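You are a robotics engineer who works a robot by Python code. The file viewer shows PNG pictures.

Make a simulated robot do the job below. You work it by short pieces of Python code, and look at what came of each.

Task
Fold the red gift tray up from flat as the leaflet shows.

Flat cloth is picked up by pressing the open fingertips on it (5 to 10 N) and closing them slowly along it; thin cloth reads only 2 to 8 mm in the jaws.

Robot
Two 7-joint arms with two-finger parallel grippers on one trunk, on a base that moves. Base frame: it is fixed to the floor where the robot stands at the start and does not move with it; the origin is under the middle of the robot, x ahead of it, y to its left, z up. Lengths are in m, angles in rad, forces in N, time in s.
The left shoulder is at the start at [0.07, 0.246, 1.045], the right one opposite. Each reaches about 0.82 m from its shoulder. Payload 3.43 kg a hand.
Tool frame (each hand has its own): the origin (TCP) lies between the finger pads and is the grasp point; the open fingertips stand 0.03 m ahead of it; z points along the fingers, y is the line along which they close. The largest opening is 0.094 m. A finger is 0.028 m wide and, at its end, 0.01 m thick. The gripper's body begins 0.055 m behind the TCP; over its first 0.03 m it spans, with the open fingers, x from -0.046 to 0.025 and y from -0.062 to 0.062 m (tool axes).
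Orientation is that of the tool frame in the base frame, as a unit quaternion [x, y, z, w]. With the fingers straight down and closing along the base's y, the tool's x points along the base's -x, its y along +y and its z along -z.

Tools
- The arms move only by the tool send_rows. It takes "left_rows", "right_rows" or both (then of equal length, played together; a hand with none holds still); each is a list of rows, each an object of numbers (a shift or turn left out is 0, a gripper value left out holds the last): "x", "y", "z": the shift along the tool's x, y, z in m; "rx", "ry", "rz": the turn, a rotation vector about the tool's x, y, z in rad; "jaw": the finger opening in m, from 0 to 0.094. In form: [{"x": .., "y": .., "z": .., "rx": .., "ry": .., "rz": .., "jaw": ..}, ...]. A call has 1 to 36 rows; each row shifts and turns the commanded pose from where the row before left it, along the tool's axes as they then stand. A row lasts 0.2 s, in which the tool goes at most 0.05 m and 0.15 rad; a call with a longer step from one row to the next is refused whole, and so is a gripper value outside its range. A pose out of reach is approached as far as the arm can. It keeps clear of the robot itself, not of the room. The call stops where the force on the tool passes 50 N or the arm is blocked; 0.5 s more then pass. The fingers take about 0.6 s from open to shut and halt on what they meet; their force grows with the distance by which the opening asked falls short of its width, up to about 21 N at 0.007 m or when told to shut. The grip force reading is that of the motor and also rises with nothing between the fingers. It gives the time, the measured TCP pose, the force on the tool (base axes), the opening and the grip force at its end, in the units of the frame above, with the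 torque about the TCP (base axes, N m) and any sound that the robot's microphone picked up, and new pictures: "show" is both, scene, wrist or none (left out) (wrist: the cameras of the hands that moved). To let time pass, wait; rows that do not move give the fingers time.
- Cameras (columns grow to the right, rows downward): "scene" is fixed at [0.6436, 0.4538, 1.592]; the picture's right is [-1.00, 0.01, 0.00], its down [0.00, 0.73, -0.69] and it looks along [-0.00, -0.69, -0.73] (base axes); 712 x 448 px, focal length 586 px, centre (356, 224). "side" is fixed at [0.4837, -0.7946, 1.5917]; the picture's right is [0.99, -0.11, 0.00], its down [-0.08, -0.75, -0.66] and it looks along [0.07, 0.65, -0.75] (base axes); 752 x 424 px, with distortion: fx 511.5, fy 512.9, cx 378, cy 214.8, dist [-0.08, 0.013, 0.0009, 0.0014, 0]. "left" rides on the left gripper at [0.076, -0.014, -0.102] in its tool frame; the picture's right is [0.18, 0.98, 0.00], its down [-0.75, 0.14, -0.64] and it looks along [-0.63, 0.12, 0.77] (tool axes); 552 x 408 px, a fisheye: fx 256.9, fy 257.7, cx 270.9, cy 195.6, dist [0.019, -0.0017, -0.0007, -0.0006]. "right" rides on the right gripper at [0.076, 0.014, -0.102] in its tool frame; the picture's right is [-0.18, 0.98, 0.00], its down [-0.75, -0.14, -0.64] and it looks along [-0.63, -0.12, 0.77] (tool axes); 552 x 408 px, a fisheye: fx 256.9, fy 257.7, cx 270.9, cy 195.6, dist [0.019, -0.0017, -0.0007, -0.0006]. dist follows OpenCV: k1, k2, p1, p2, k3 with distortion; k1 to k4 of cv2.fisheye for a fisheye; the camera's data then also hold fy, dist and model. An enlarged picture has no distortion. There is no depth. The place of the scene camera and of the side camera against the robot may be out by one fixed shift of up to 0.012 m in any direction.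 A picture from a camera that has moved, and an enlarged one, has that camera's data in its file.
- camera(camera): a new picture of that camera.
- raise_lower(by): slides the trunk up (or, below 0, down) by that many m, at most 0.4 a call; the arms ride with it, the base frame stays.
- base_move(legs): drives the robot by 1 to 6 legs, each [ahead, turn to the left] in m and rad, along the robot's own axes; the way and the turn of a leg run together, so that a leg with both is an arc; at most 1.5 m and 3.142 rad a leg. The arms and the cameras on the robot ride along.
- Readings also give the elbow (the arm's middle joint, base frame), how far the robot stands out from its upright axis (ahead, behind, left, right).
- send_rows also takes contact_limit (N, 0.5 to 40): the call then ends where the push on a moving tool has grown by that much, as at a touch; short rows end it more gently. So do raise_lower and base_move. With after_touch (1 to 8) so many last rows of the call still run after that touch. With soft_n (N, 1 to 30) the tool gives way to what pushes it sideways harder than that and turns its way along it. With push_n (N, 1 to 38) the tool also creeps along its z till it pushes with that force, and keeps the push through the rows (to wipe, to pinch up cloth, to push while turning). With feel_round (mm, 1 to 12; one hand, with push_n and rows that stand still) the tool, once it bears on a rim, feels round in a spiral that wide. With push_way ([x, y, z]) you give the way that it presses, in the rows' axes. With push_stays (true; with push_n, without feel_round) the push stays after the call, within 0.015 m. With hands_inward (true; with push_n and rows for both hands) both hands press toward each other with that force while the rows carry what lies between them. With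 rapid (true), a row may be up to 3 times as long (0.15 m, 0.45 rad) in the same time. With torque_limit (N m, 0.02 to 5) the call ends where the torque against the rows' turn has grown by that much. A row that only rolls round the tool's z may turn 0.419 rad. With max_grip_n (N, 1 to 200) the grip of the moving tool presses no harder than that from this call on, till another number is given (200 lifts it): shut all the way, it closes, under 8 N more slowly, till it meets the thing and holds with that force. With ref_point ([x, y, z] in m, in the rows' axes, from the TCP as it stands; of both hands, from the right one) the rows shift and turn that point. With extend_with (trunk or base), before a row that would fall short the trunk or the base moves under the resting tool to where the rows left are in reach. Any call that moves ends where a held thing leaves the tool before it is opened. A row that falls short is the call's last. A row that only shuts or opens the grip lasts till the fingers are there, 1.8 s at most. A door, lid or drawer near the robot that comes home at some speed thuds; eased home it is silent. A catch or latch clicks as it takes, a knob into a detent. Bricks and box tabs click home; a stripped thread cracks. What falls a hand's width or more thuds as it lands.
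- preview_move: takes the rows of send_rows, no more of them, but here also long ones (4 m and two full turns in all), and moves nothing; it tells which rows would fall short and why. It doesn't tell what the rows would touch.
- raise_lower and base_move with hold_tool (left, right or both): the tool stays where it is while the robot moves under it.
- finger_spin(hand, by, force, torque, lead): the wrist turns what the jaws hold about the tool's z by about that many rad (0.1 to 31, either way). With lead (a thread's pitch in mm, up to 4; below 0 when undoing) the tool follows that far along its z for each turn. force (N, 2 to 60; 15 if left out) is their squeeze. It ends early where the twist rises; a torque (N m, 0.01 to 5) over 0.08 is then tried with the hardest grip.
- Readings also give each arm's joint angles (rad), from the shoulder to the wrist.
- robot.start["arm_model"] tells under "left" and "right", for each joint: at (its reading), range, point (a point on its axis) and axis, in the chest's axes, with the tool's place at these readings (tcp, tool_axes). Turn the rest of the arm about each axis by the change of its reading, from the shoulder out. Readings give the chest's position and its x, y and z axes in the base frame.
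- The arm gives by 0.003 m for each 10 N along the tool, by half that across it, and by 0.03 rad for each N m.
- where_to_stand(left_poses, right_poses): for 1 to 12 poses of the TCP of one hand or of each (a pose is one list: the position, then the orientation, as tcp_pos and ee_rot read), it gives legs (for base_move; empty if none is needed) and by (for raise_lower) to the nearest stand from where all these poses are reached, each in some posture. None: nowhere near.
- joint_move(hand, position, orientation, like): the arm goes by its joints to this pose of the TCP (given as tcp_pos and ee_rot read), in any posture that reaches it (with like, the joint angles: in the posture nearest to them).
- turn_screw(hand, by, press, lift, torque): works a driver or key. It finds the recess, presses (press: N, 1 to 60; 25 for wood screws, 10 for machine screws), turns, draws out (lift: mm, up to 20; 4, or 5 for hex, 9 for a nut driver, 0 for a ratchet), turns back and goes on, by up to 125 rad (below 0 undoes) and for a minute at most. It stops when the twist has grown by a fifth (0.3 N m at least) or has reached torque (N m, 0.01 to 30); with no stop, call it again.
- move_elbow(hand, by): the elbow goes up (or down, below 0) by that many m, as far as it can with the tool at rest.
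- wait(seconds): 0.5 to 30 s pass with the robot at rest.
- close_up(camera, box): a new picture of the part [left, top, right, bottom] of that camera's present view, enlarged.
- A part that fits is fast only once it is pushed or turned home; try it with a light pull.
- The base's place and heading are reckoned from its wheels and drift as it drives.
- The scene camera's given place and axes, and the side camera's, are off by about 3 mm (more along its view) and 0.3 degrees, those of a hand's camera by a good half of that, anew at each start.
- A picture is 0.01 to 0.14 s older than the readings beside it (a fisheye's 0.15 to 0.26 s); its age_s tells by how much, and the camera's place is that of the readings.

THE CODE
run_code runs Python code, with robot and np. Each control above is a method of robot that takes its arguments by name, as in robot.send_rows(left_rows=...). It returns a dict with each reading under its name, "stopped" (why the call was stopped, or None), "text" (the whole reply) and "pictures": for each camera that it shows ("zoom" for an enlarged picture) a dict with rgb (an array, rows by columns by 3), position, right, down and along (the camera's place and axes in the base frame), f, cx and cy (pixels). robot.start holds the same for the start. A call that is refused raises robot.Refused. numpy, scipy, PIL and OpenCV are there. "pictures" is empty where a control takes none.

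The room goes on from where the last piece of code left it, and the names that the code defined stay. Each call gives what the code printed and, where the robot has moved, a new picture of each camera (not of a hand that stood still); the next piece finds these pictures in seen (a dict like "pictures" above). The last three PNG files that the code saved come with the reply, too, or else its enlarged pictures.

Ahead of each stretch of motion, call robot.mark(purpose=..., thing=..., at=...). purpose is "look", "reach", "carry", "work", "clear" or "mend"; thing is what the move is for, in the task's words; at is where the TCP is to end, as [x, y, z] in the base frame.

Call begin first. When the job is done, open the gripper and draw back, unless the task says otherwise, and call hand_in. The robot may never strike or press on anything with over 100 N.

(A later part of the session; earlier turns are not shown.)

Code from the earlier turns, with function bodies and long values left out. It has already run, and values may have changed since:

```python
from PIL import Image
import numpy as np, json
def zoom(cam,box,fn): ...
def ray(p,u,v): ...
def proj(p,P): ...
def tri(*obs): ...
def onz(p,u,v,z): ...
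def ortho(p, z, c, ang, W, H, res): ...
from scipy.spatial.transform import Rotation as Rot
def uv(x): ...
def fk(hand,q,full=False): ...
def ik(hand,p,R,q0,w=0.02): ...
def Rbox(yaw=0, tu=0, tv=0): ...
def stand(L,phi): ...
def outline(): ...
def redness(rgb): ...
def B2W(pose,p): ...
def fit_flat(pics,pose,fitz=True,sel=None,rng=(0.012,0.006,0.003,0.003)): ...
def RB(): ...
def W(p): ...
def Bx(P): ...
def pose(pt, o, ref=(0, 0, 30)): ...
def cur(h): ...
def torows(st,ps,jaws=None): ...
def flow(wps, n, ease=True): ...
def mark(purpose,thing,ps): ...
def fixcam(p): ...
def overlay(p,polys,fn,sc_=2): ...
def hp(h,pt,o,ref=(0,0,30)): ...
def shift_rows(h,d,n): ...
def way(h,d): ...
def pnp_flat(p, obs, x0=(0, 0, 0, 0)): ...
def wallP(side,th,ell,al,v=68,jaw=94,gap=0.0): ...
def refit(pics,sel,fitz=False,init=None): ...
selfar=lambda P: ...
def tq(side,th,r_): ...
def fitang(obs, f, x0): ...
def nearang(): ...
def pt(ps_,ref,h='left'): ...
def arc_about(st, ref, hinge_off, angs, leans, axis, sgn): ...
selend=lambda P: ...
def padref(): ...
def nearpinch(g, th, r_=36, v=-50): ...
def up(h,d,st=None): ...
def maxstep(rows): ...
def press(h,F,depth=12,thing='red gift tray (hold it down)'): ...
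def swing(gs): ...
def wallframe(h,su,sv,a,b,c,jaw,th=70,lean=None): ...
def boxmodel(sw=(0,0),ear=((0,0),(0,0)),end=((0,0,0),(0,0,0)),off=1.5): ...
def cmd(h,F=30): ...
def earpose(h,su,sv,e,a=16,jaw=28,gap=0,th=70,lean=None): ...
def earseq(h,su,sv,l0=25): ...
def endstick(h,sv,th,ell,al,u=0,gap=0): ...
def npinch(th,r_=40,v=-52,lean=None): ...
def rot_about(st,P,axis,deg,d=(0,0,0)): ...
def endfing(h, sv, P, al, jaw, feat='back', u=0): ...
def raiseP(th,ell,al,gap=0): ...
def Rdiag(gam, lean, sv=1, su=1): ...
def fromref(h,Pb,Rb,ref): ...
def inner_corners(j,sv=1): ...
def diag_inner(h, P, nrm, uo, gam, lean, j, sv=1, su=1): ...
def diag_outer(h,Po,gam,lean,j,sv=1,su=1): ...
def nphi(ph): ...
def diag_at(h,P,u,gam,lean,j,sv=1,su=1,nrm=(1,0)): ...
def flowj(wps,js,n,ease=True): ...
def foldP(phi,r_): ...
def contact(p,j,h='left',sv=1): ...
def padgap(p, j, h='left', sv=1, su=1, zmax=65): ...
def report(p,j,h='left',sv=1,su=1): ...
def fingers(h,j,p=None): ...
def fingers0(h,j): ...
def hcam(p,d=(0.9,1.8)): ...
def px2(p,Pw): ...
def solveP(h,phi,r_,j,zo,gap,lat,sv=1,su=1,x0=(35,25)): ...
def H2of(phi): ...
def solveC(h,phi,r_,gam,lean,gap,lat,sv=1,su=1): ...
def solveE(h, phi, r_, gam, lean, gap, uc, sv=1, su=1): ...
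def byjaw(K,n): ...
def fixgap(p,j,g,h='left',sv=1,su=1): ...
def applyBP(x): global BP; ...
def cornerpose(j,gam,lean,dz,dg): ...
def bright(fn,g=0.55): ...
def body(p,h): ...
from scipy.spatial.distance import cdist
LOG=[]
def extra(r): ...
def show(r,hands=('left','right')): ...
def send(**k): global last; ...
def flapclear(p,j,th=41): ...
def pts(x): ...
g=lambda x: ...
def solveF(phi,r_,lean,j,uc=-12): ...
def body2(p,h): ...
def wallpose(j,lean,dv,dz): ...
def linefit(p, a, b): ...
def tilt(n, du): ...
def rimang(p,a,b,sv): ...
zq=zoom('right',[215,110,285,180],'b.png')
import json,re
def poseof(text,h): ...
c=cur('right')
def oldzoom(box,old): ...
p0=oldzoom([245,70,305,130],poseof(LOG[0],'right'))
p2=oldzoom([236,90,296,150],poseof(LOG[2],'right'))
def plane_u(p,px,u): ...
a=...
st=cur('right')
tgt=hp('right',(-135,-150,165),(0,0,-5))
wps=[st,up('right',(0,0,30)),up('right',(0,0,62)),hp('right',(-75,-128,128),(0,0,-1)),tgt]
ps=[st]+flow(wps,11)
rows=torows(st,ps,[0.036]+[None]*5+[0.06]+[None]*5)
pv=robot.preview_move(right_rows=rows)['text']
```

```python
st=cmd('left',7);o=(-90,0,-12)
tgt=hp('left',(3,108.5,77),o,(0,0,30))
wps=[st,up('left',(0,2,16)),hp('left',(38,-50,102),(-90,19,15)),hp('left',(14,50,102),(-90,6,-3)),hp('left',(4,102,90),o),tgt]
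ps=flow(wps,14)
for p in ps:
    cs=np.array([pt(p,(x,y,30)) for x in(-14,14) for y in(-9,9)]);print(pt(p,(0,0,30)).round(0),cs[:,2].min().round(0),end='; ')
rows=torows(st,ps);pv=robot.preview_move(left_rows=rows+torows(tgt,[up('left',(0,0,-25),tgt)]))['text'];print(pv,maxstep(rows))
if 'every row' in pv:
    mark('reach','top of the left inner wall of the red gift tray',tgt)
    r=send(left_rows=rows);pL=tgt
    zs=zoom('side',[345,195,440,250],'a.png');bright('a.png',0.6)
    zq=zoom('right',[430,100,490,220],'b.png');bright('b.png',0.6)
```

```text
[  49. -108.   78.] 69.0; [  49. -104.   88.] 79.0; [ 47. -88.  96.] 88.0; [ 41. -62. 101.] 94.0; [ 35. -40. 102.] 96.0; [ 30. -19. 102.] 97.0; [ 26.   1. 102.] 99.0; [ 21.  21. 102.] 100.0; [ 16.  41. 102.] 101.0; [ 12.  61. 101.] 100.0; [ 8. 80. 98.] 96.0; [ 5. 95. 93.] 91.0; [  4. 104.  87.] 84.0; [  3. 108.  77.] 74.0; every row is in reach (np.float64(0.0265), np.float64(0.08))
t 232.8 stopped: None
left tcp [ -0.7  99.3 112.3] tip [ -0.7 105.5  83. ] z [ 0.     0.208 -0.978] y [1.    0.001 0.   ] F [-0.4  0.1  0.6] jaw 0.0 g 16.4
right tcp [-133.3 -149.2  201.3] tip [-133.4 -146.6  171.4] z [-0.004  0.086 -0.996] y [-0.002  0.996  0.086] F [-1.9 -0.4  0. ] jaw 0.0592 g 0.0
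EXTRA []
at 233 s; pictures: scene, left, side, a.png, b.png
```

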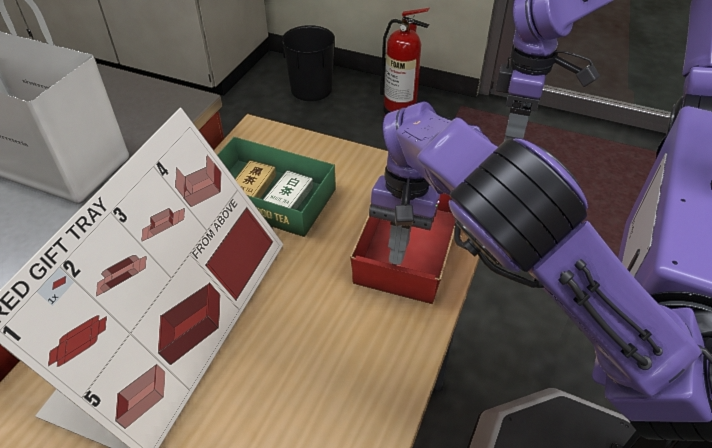

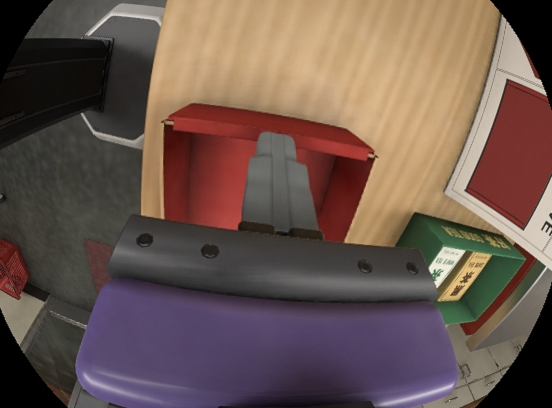

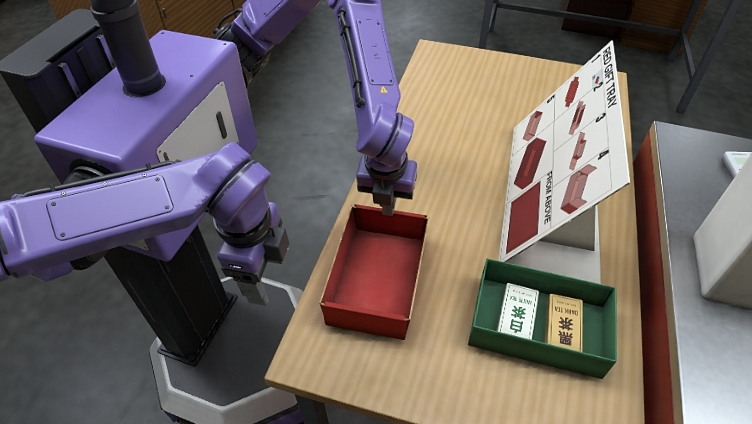

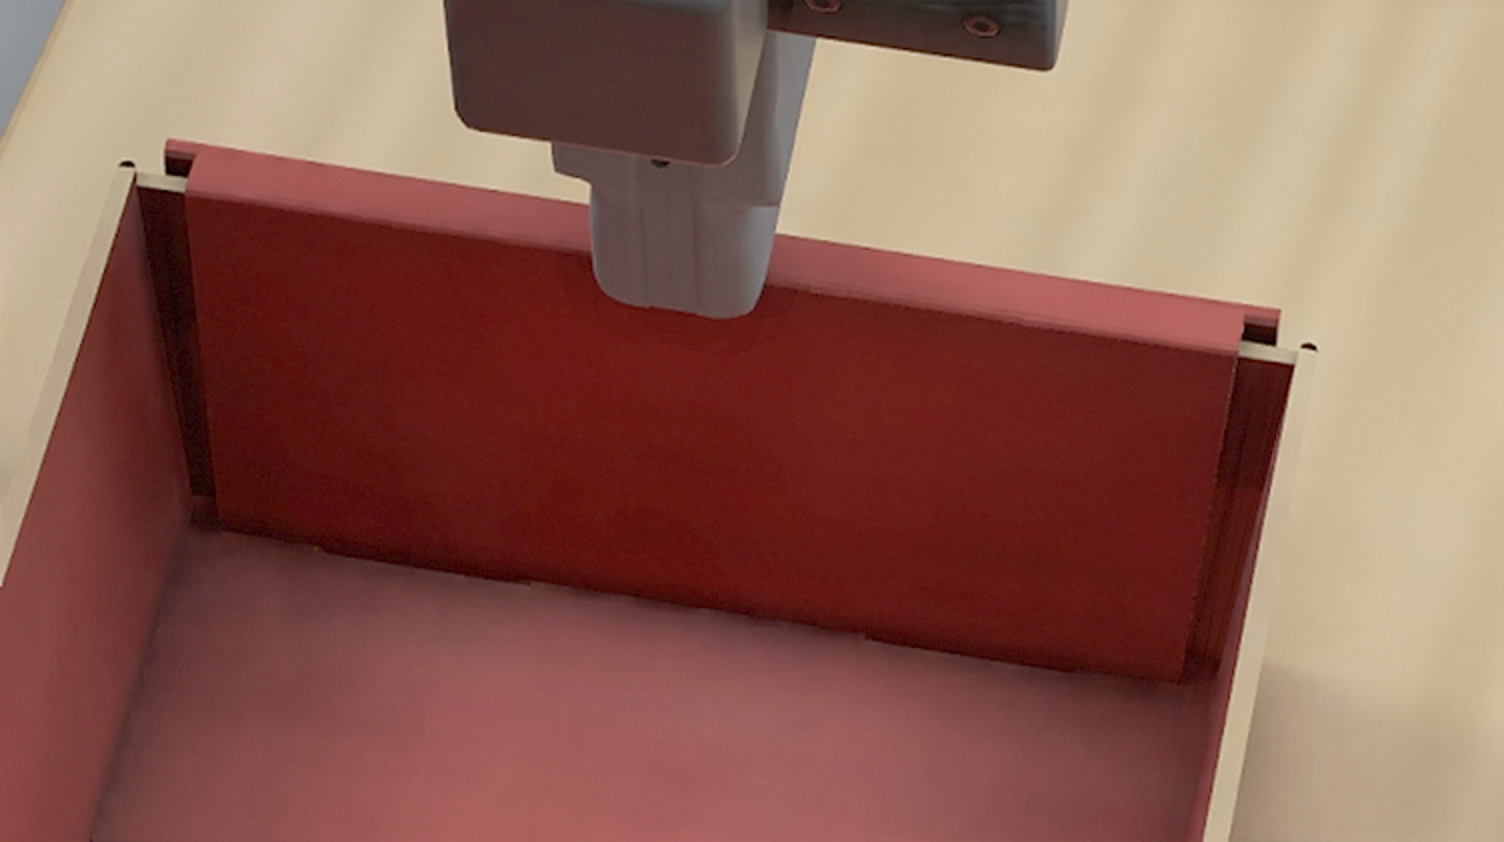

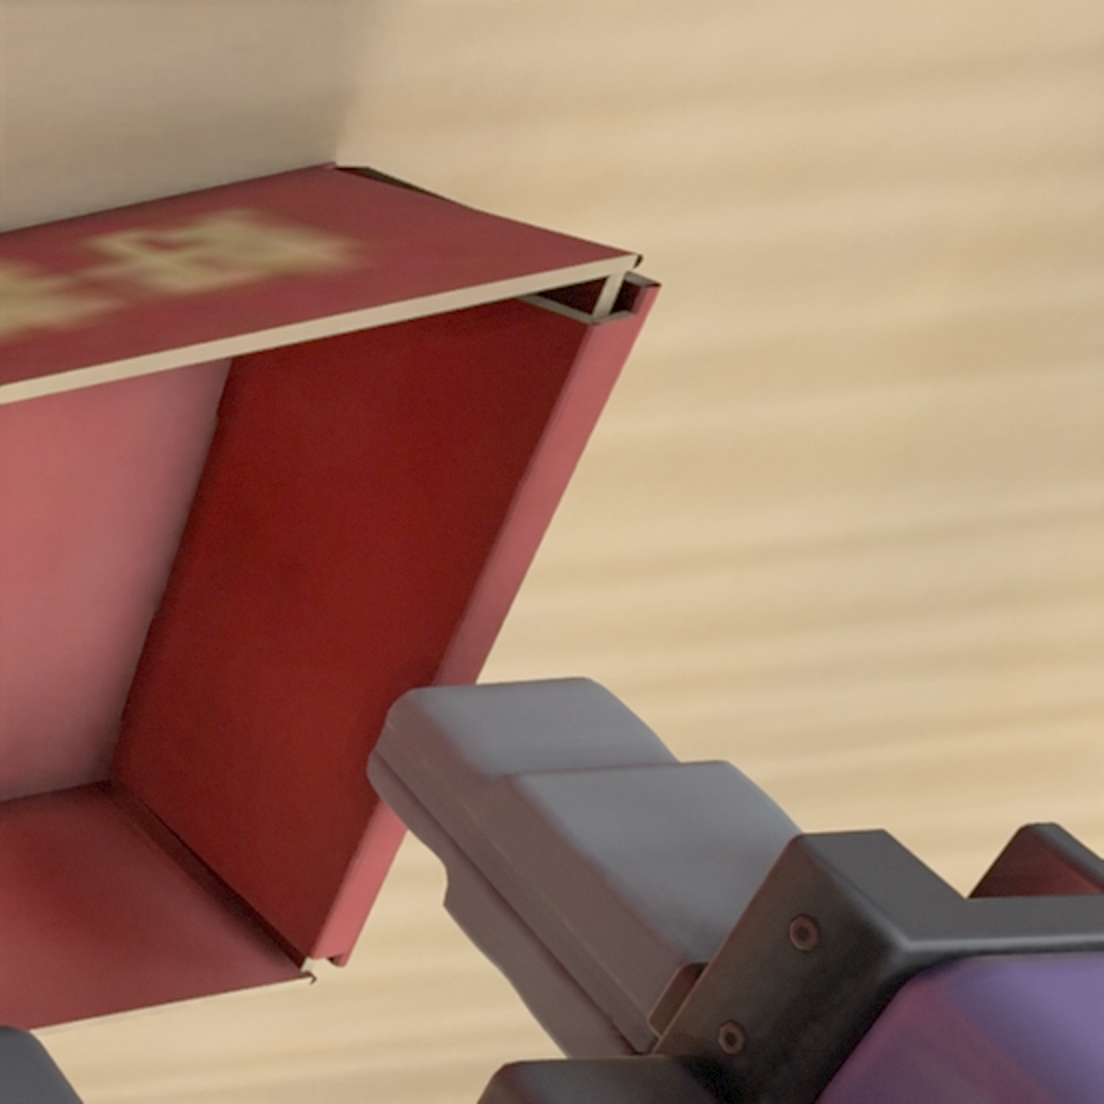

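```python
z0=zoom('side',[368,228,406,250],'b.png');bright('b.png',0.5)
zs_=np.cumsum([4,4,2,2,2,2,2,2,2,2])
ps=[up('left',(0,0,-z),pL) for z in zs_]
mark('work','top of the left inner wall of the red gift tray (press the tabs home)',up('left',(0,0,-11),pL))
r=send(left_rows=torows(pL,ps),contact_limit=32)
z1=zoom('side',[368,228,406,250],'c.png');bright('c.png',0.5)
```

```text
t 235.2 stopped: None
left tcp [ 1.9 98.8 99.2] tip [  2.2 105.1  69.9] z [ 0.01   0.211 -0.977] y [1.    0.001 0.01 ] F [ 0.1  0.6 24.3] jaw 0.0 g 16.4
right tcp [-135.8 -149.2  201.3] tip [-135.9 -146.6  171.4] z [-0.002  0.087 -0.996] y [-0.002  0.996  0.087] F [ 0.6 -0.1  0.1] jaw 0.0592 g 0.1
EXTRA []
at 235 s; pictures: scene, left, side, b.png, c.png
```

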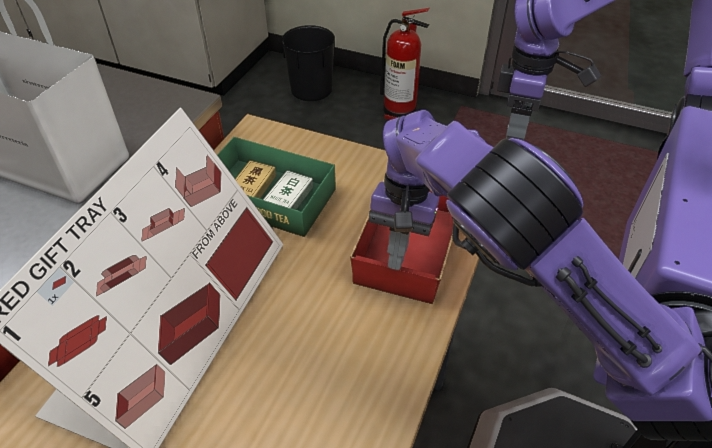

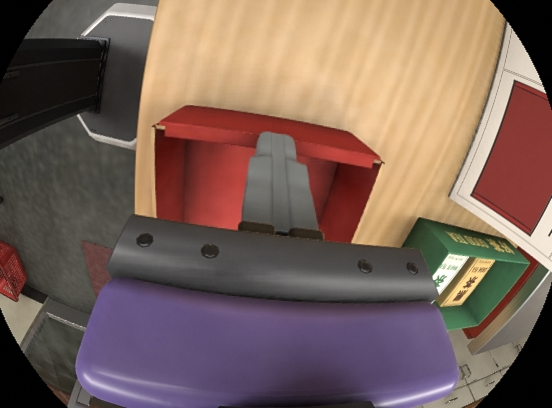

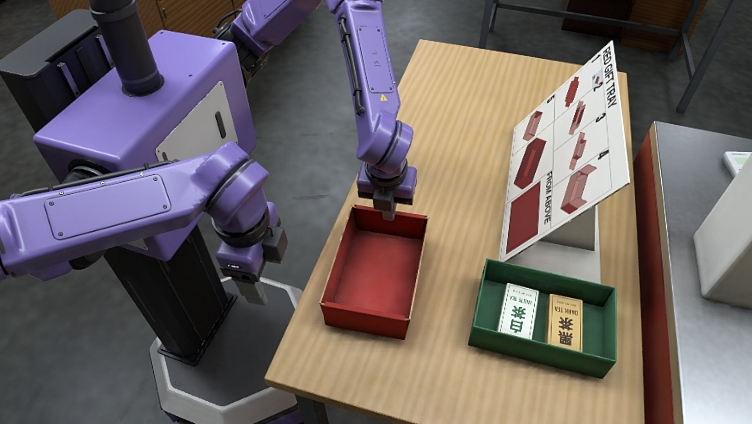

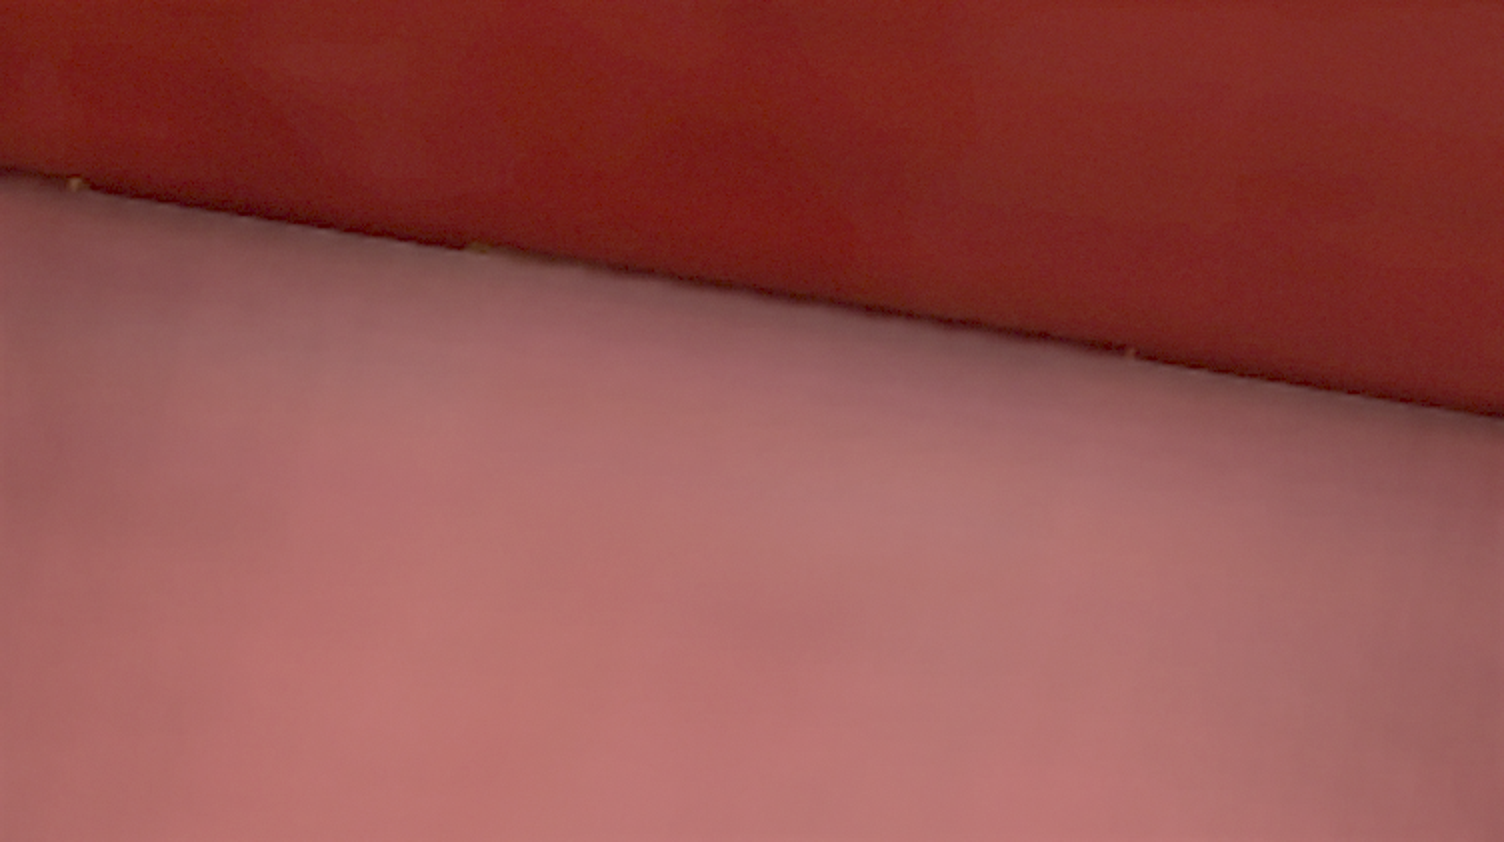

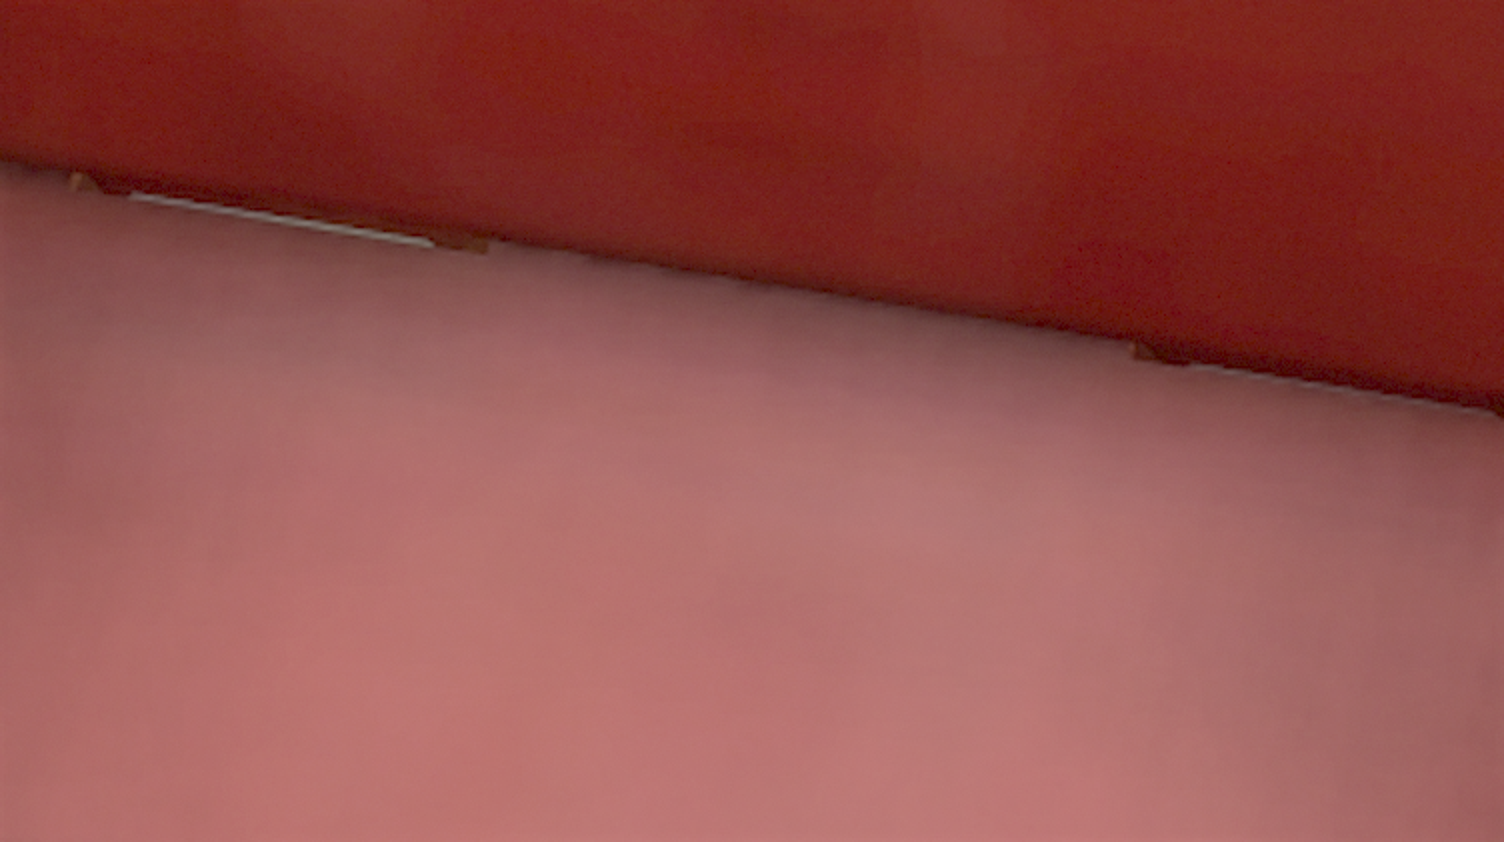

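```python
zq1=zoom('right',[430,100,490,220],'a.png');bright('a.png',0.6)
zq2=zoom('right',[455,108,485,138],'b.png');bright('b.png',0.6)
zs1=zoom('side',[345,195,440,250],'c.png');bright('c.png',0.6)
```

```text
at 235 s; pictures: a.png, b.png, c.png
```

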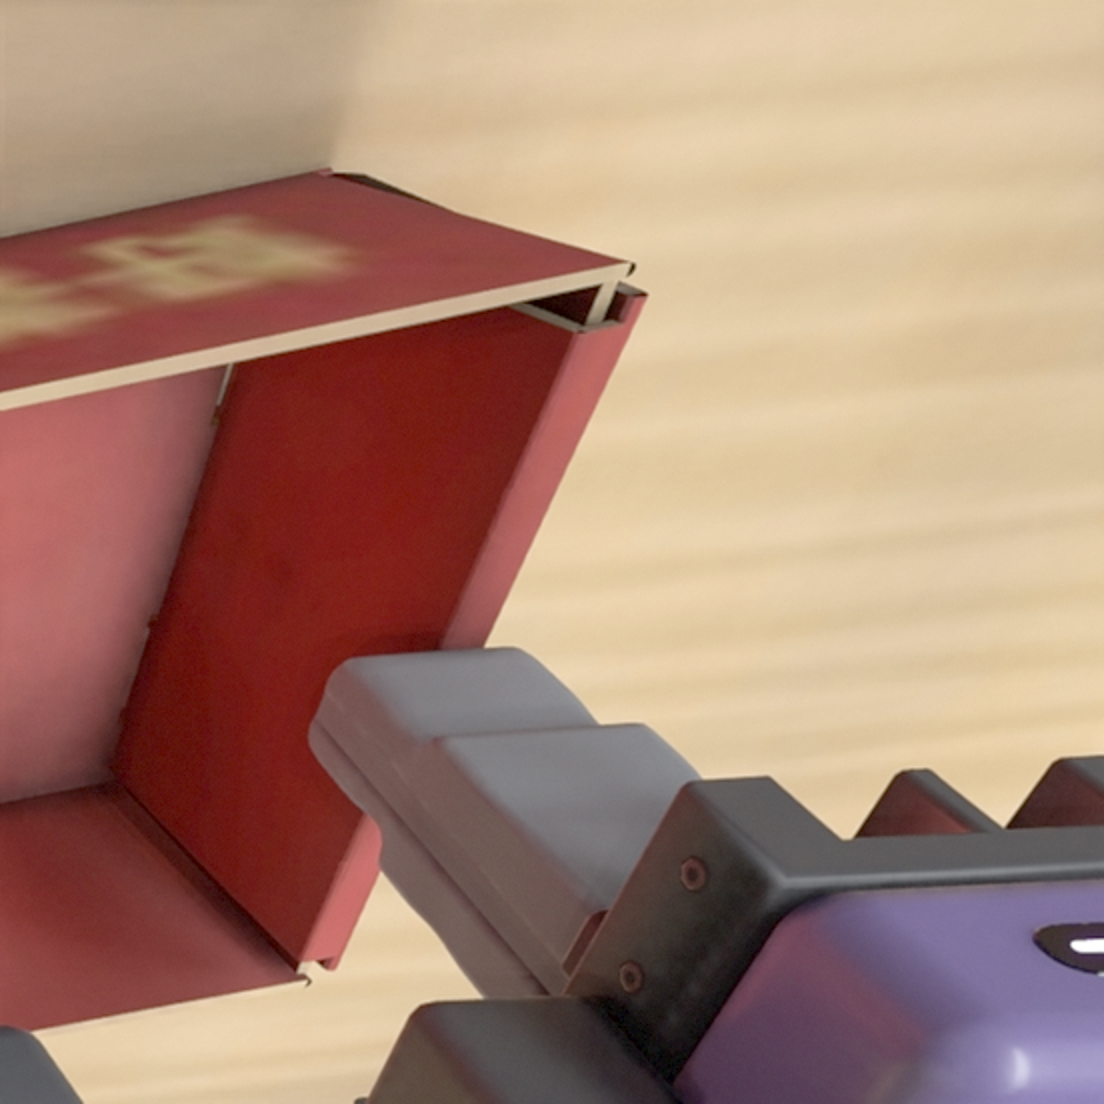

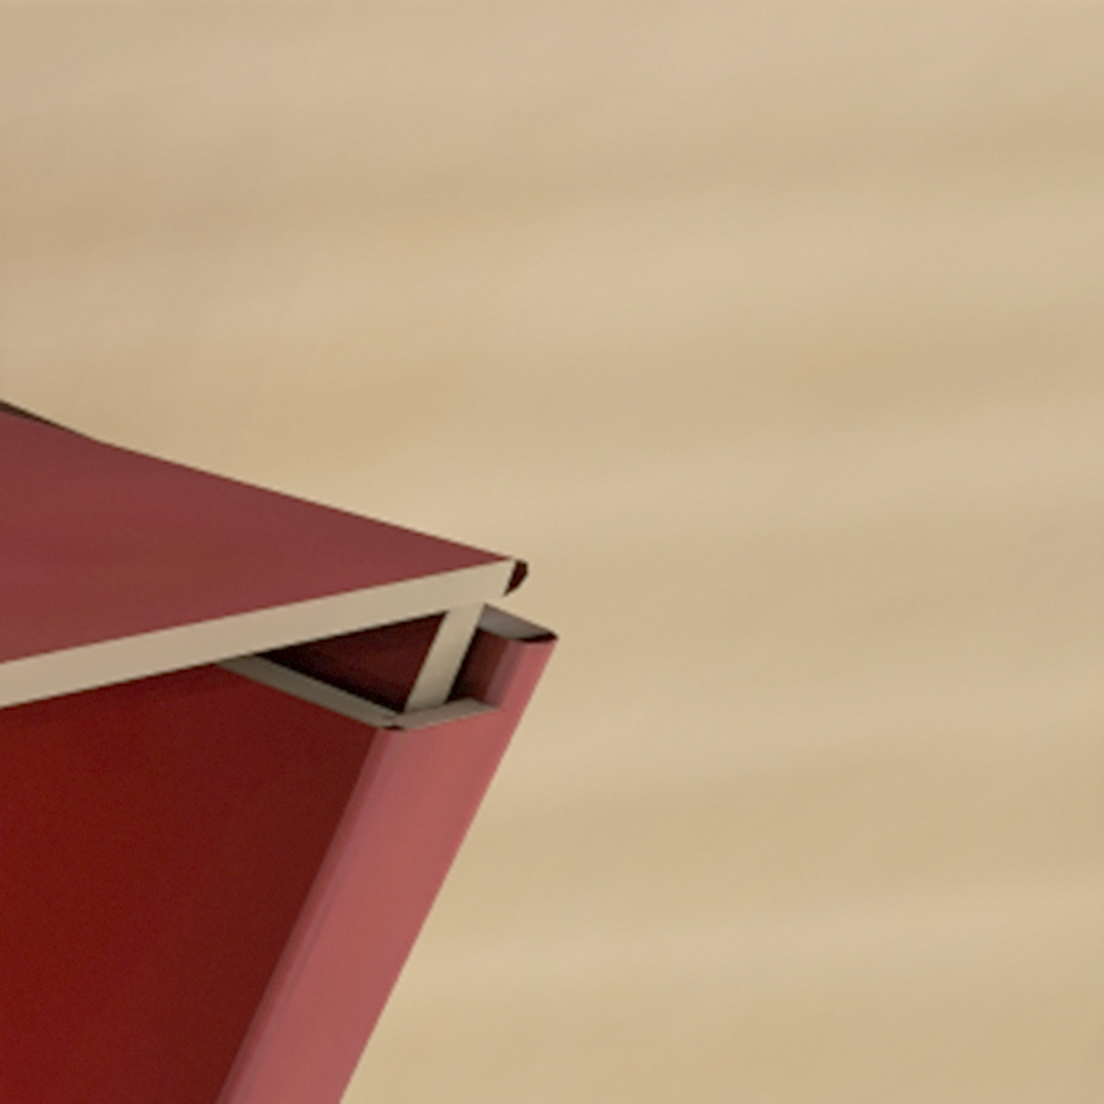

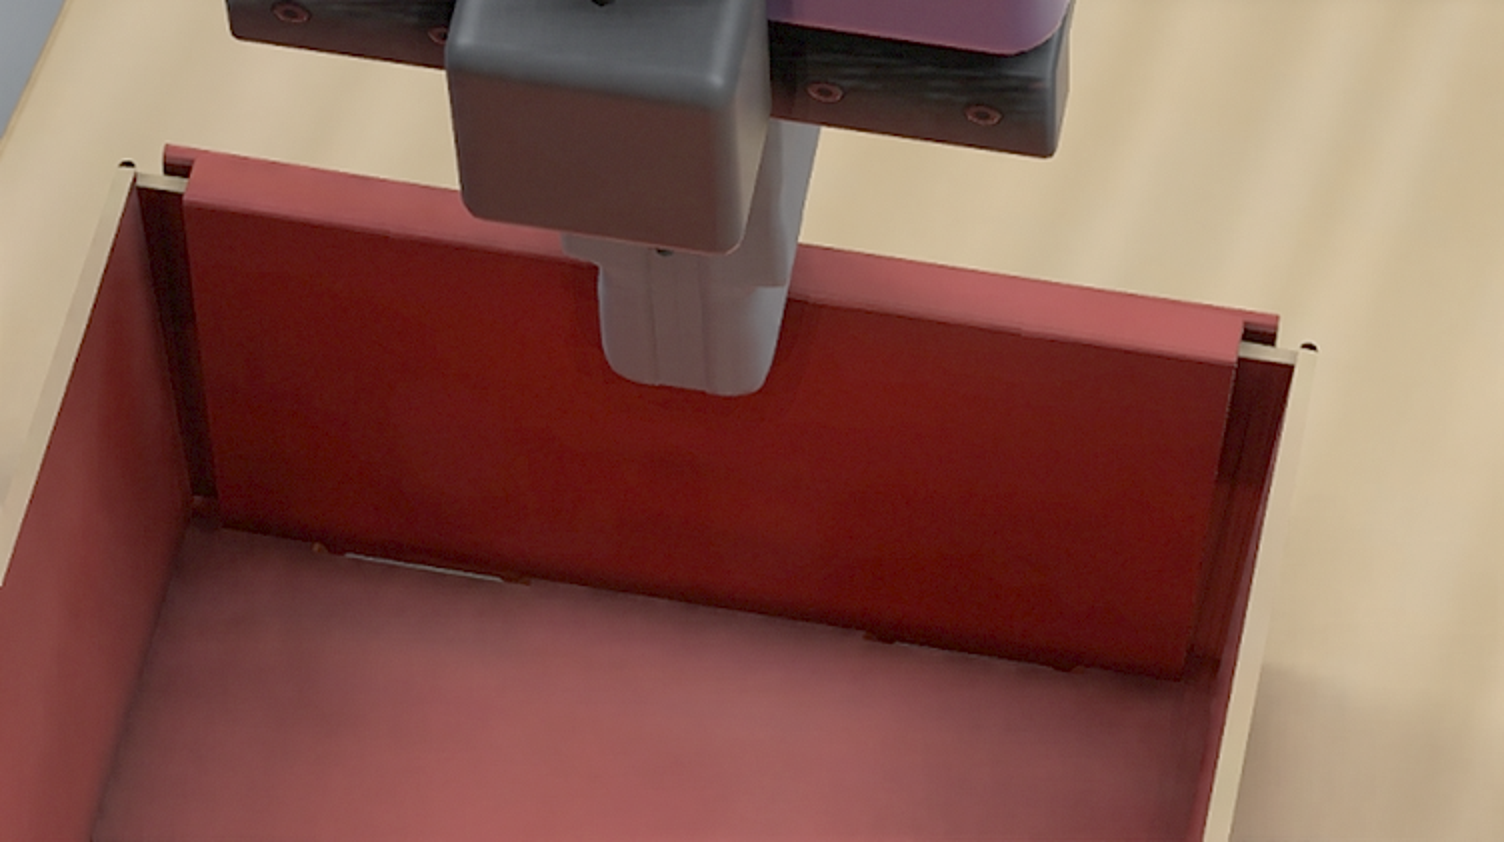

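```python
print('left rim at 24 N',rimang(zq2,(501,706),(405,727),1))
r=send(left_rows=shift_rows('left',(0,0,-5),3),contact_limit=14)
z2=zoom('side',[368,228,406,250],'c.png');bright('c.png',0.5)
zq3=zoom('right',[455,108,485,138],'b.png');bright('b.png',0.6)
```

```text
left rim at 24 N 88.44142270494903
t 236.1 stopped: None
left tcp [ 1.8 98.7 99.1] tip [  2.2 105.1  69.8] z [ 0.013  0.212 -0.977] y [1.    0.    0.013] F [ 1.8  1.2 31.9] jaw 0.0 g 16.8
right tcp [-136.5 -149.4  201.4] tip [-136.6 -146.8  171.5] z [-0.002  0.087 -0.996] y [-0.002  0.996  0.087] F [ 0.4 -0.6 -0.3] jaw 0.0592 g 0.1
EXTRA []
at 236 s; pictures: scene, side, c.png, b.png
```

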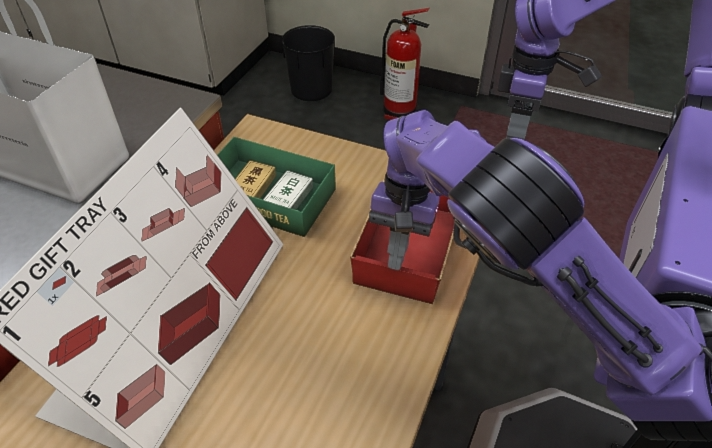

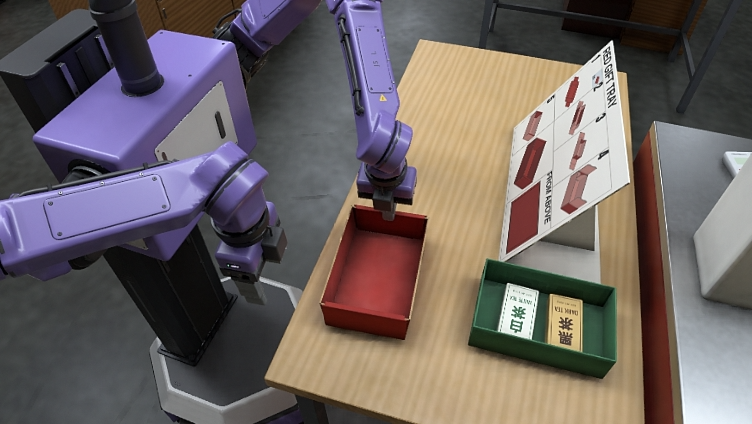

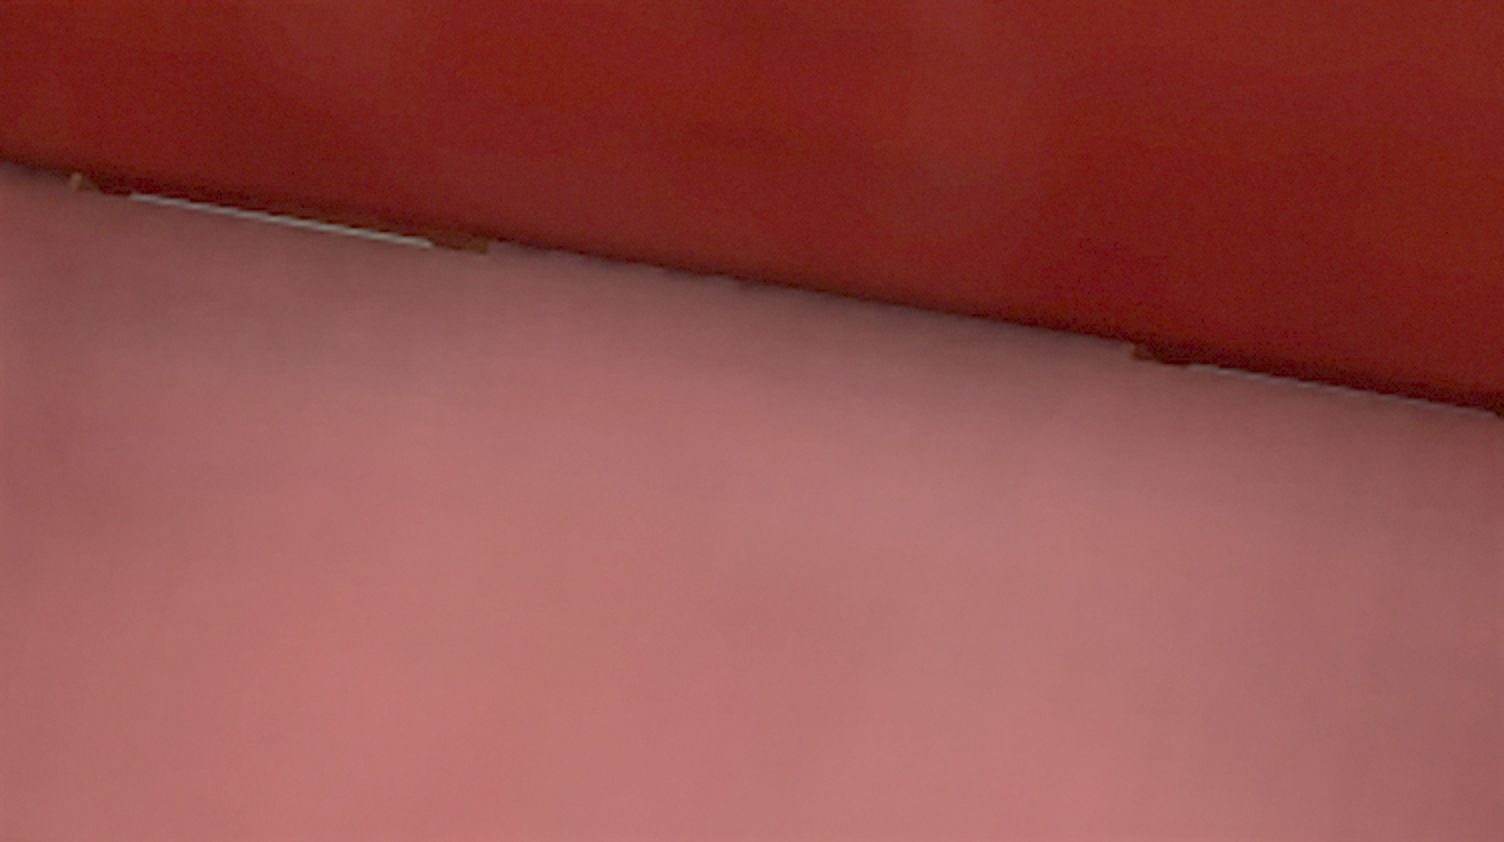

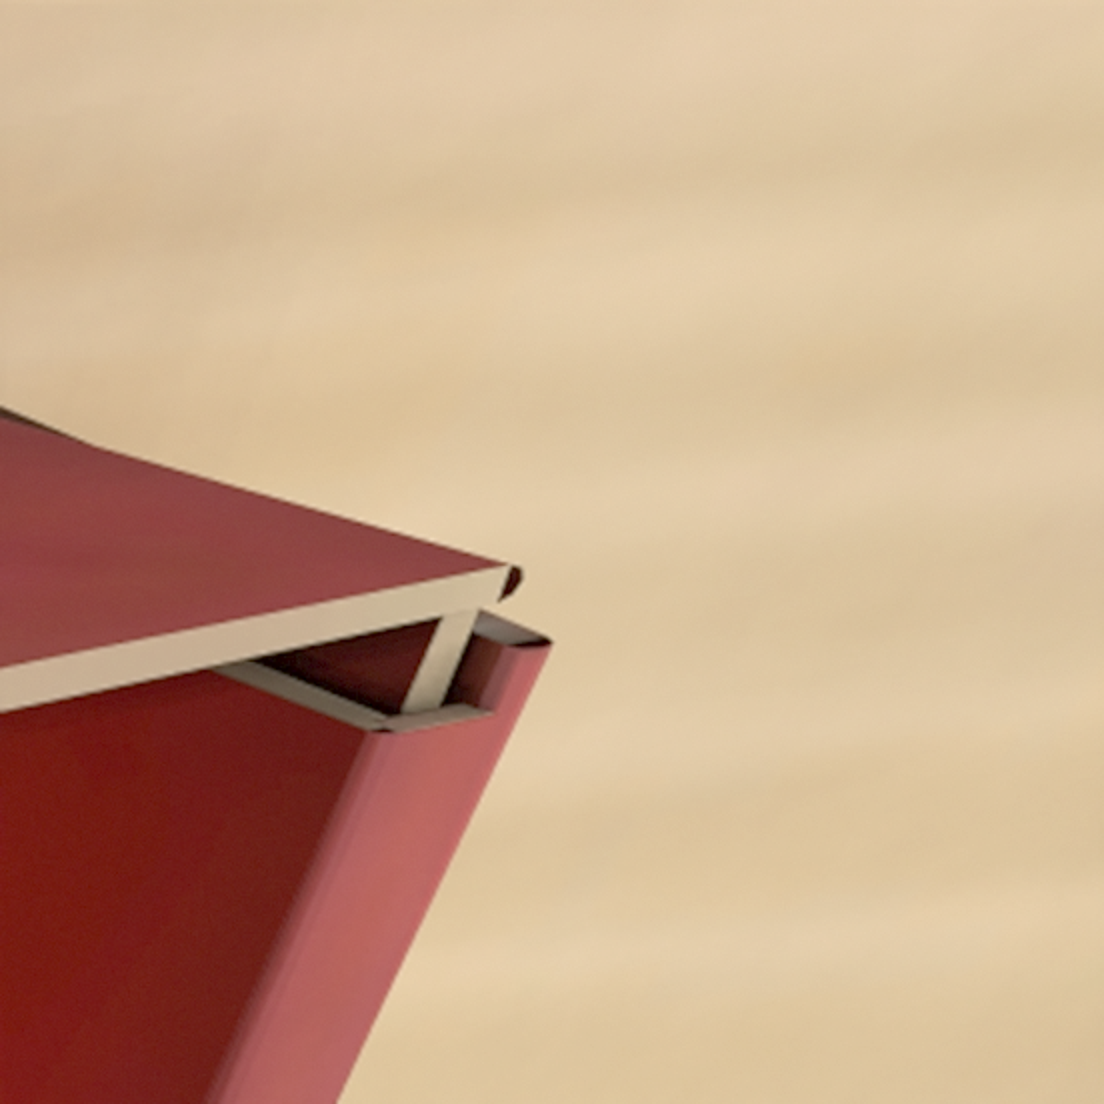

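```python
st=up('left',(0,0,-5),ps[-1])
tgt=hp('left',(0,125,118),(-90,0,-6))
psu=flow([st,up('left',(0,0,12)),tgt],7)
mark('clear','top of the left inner wall of the red gift tray',tgt)
r=send(left_rows=torows(st,psu))
z3=zoom('side',[368,228,406,250],'a.png');bright('a.png',0.5)
zq4=zoom('right',[455,108,485,138],'b.png');bright('b.png',0.6)
zq5=zoom('right',[290,120,330,160],'c.png');bright('c.png',0.6)
```

```text
t 238.1 stopped: None
left tcp [ -2.9 119.  155.6] tip [ -2.9 122.1 125.8] z [ 0.002  0.105 -0.995] y [1.    0.    0.002] F [-0.4 -0.4  0.2] jaw 0.0 g 16.0
right tcp [-134.1 -149.6  201.6] tip [-134.2 -147.   171.7] z [-0.004  0.086 -0.996] y [-0.002  0.996  0.086] F [ 0.4  0.4 -0.7] jaw 0.0592 g 0.1
EXTRA []
at 238 s; pictures: scene, left, side, a.png, b.png, c.png
```

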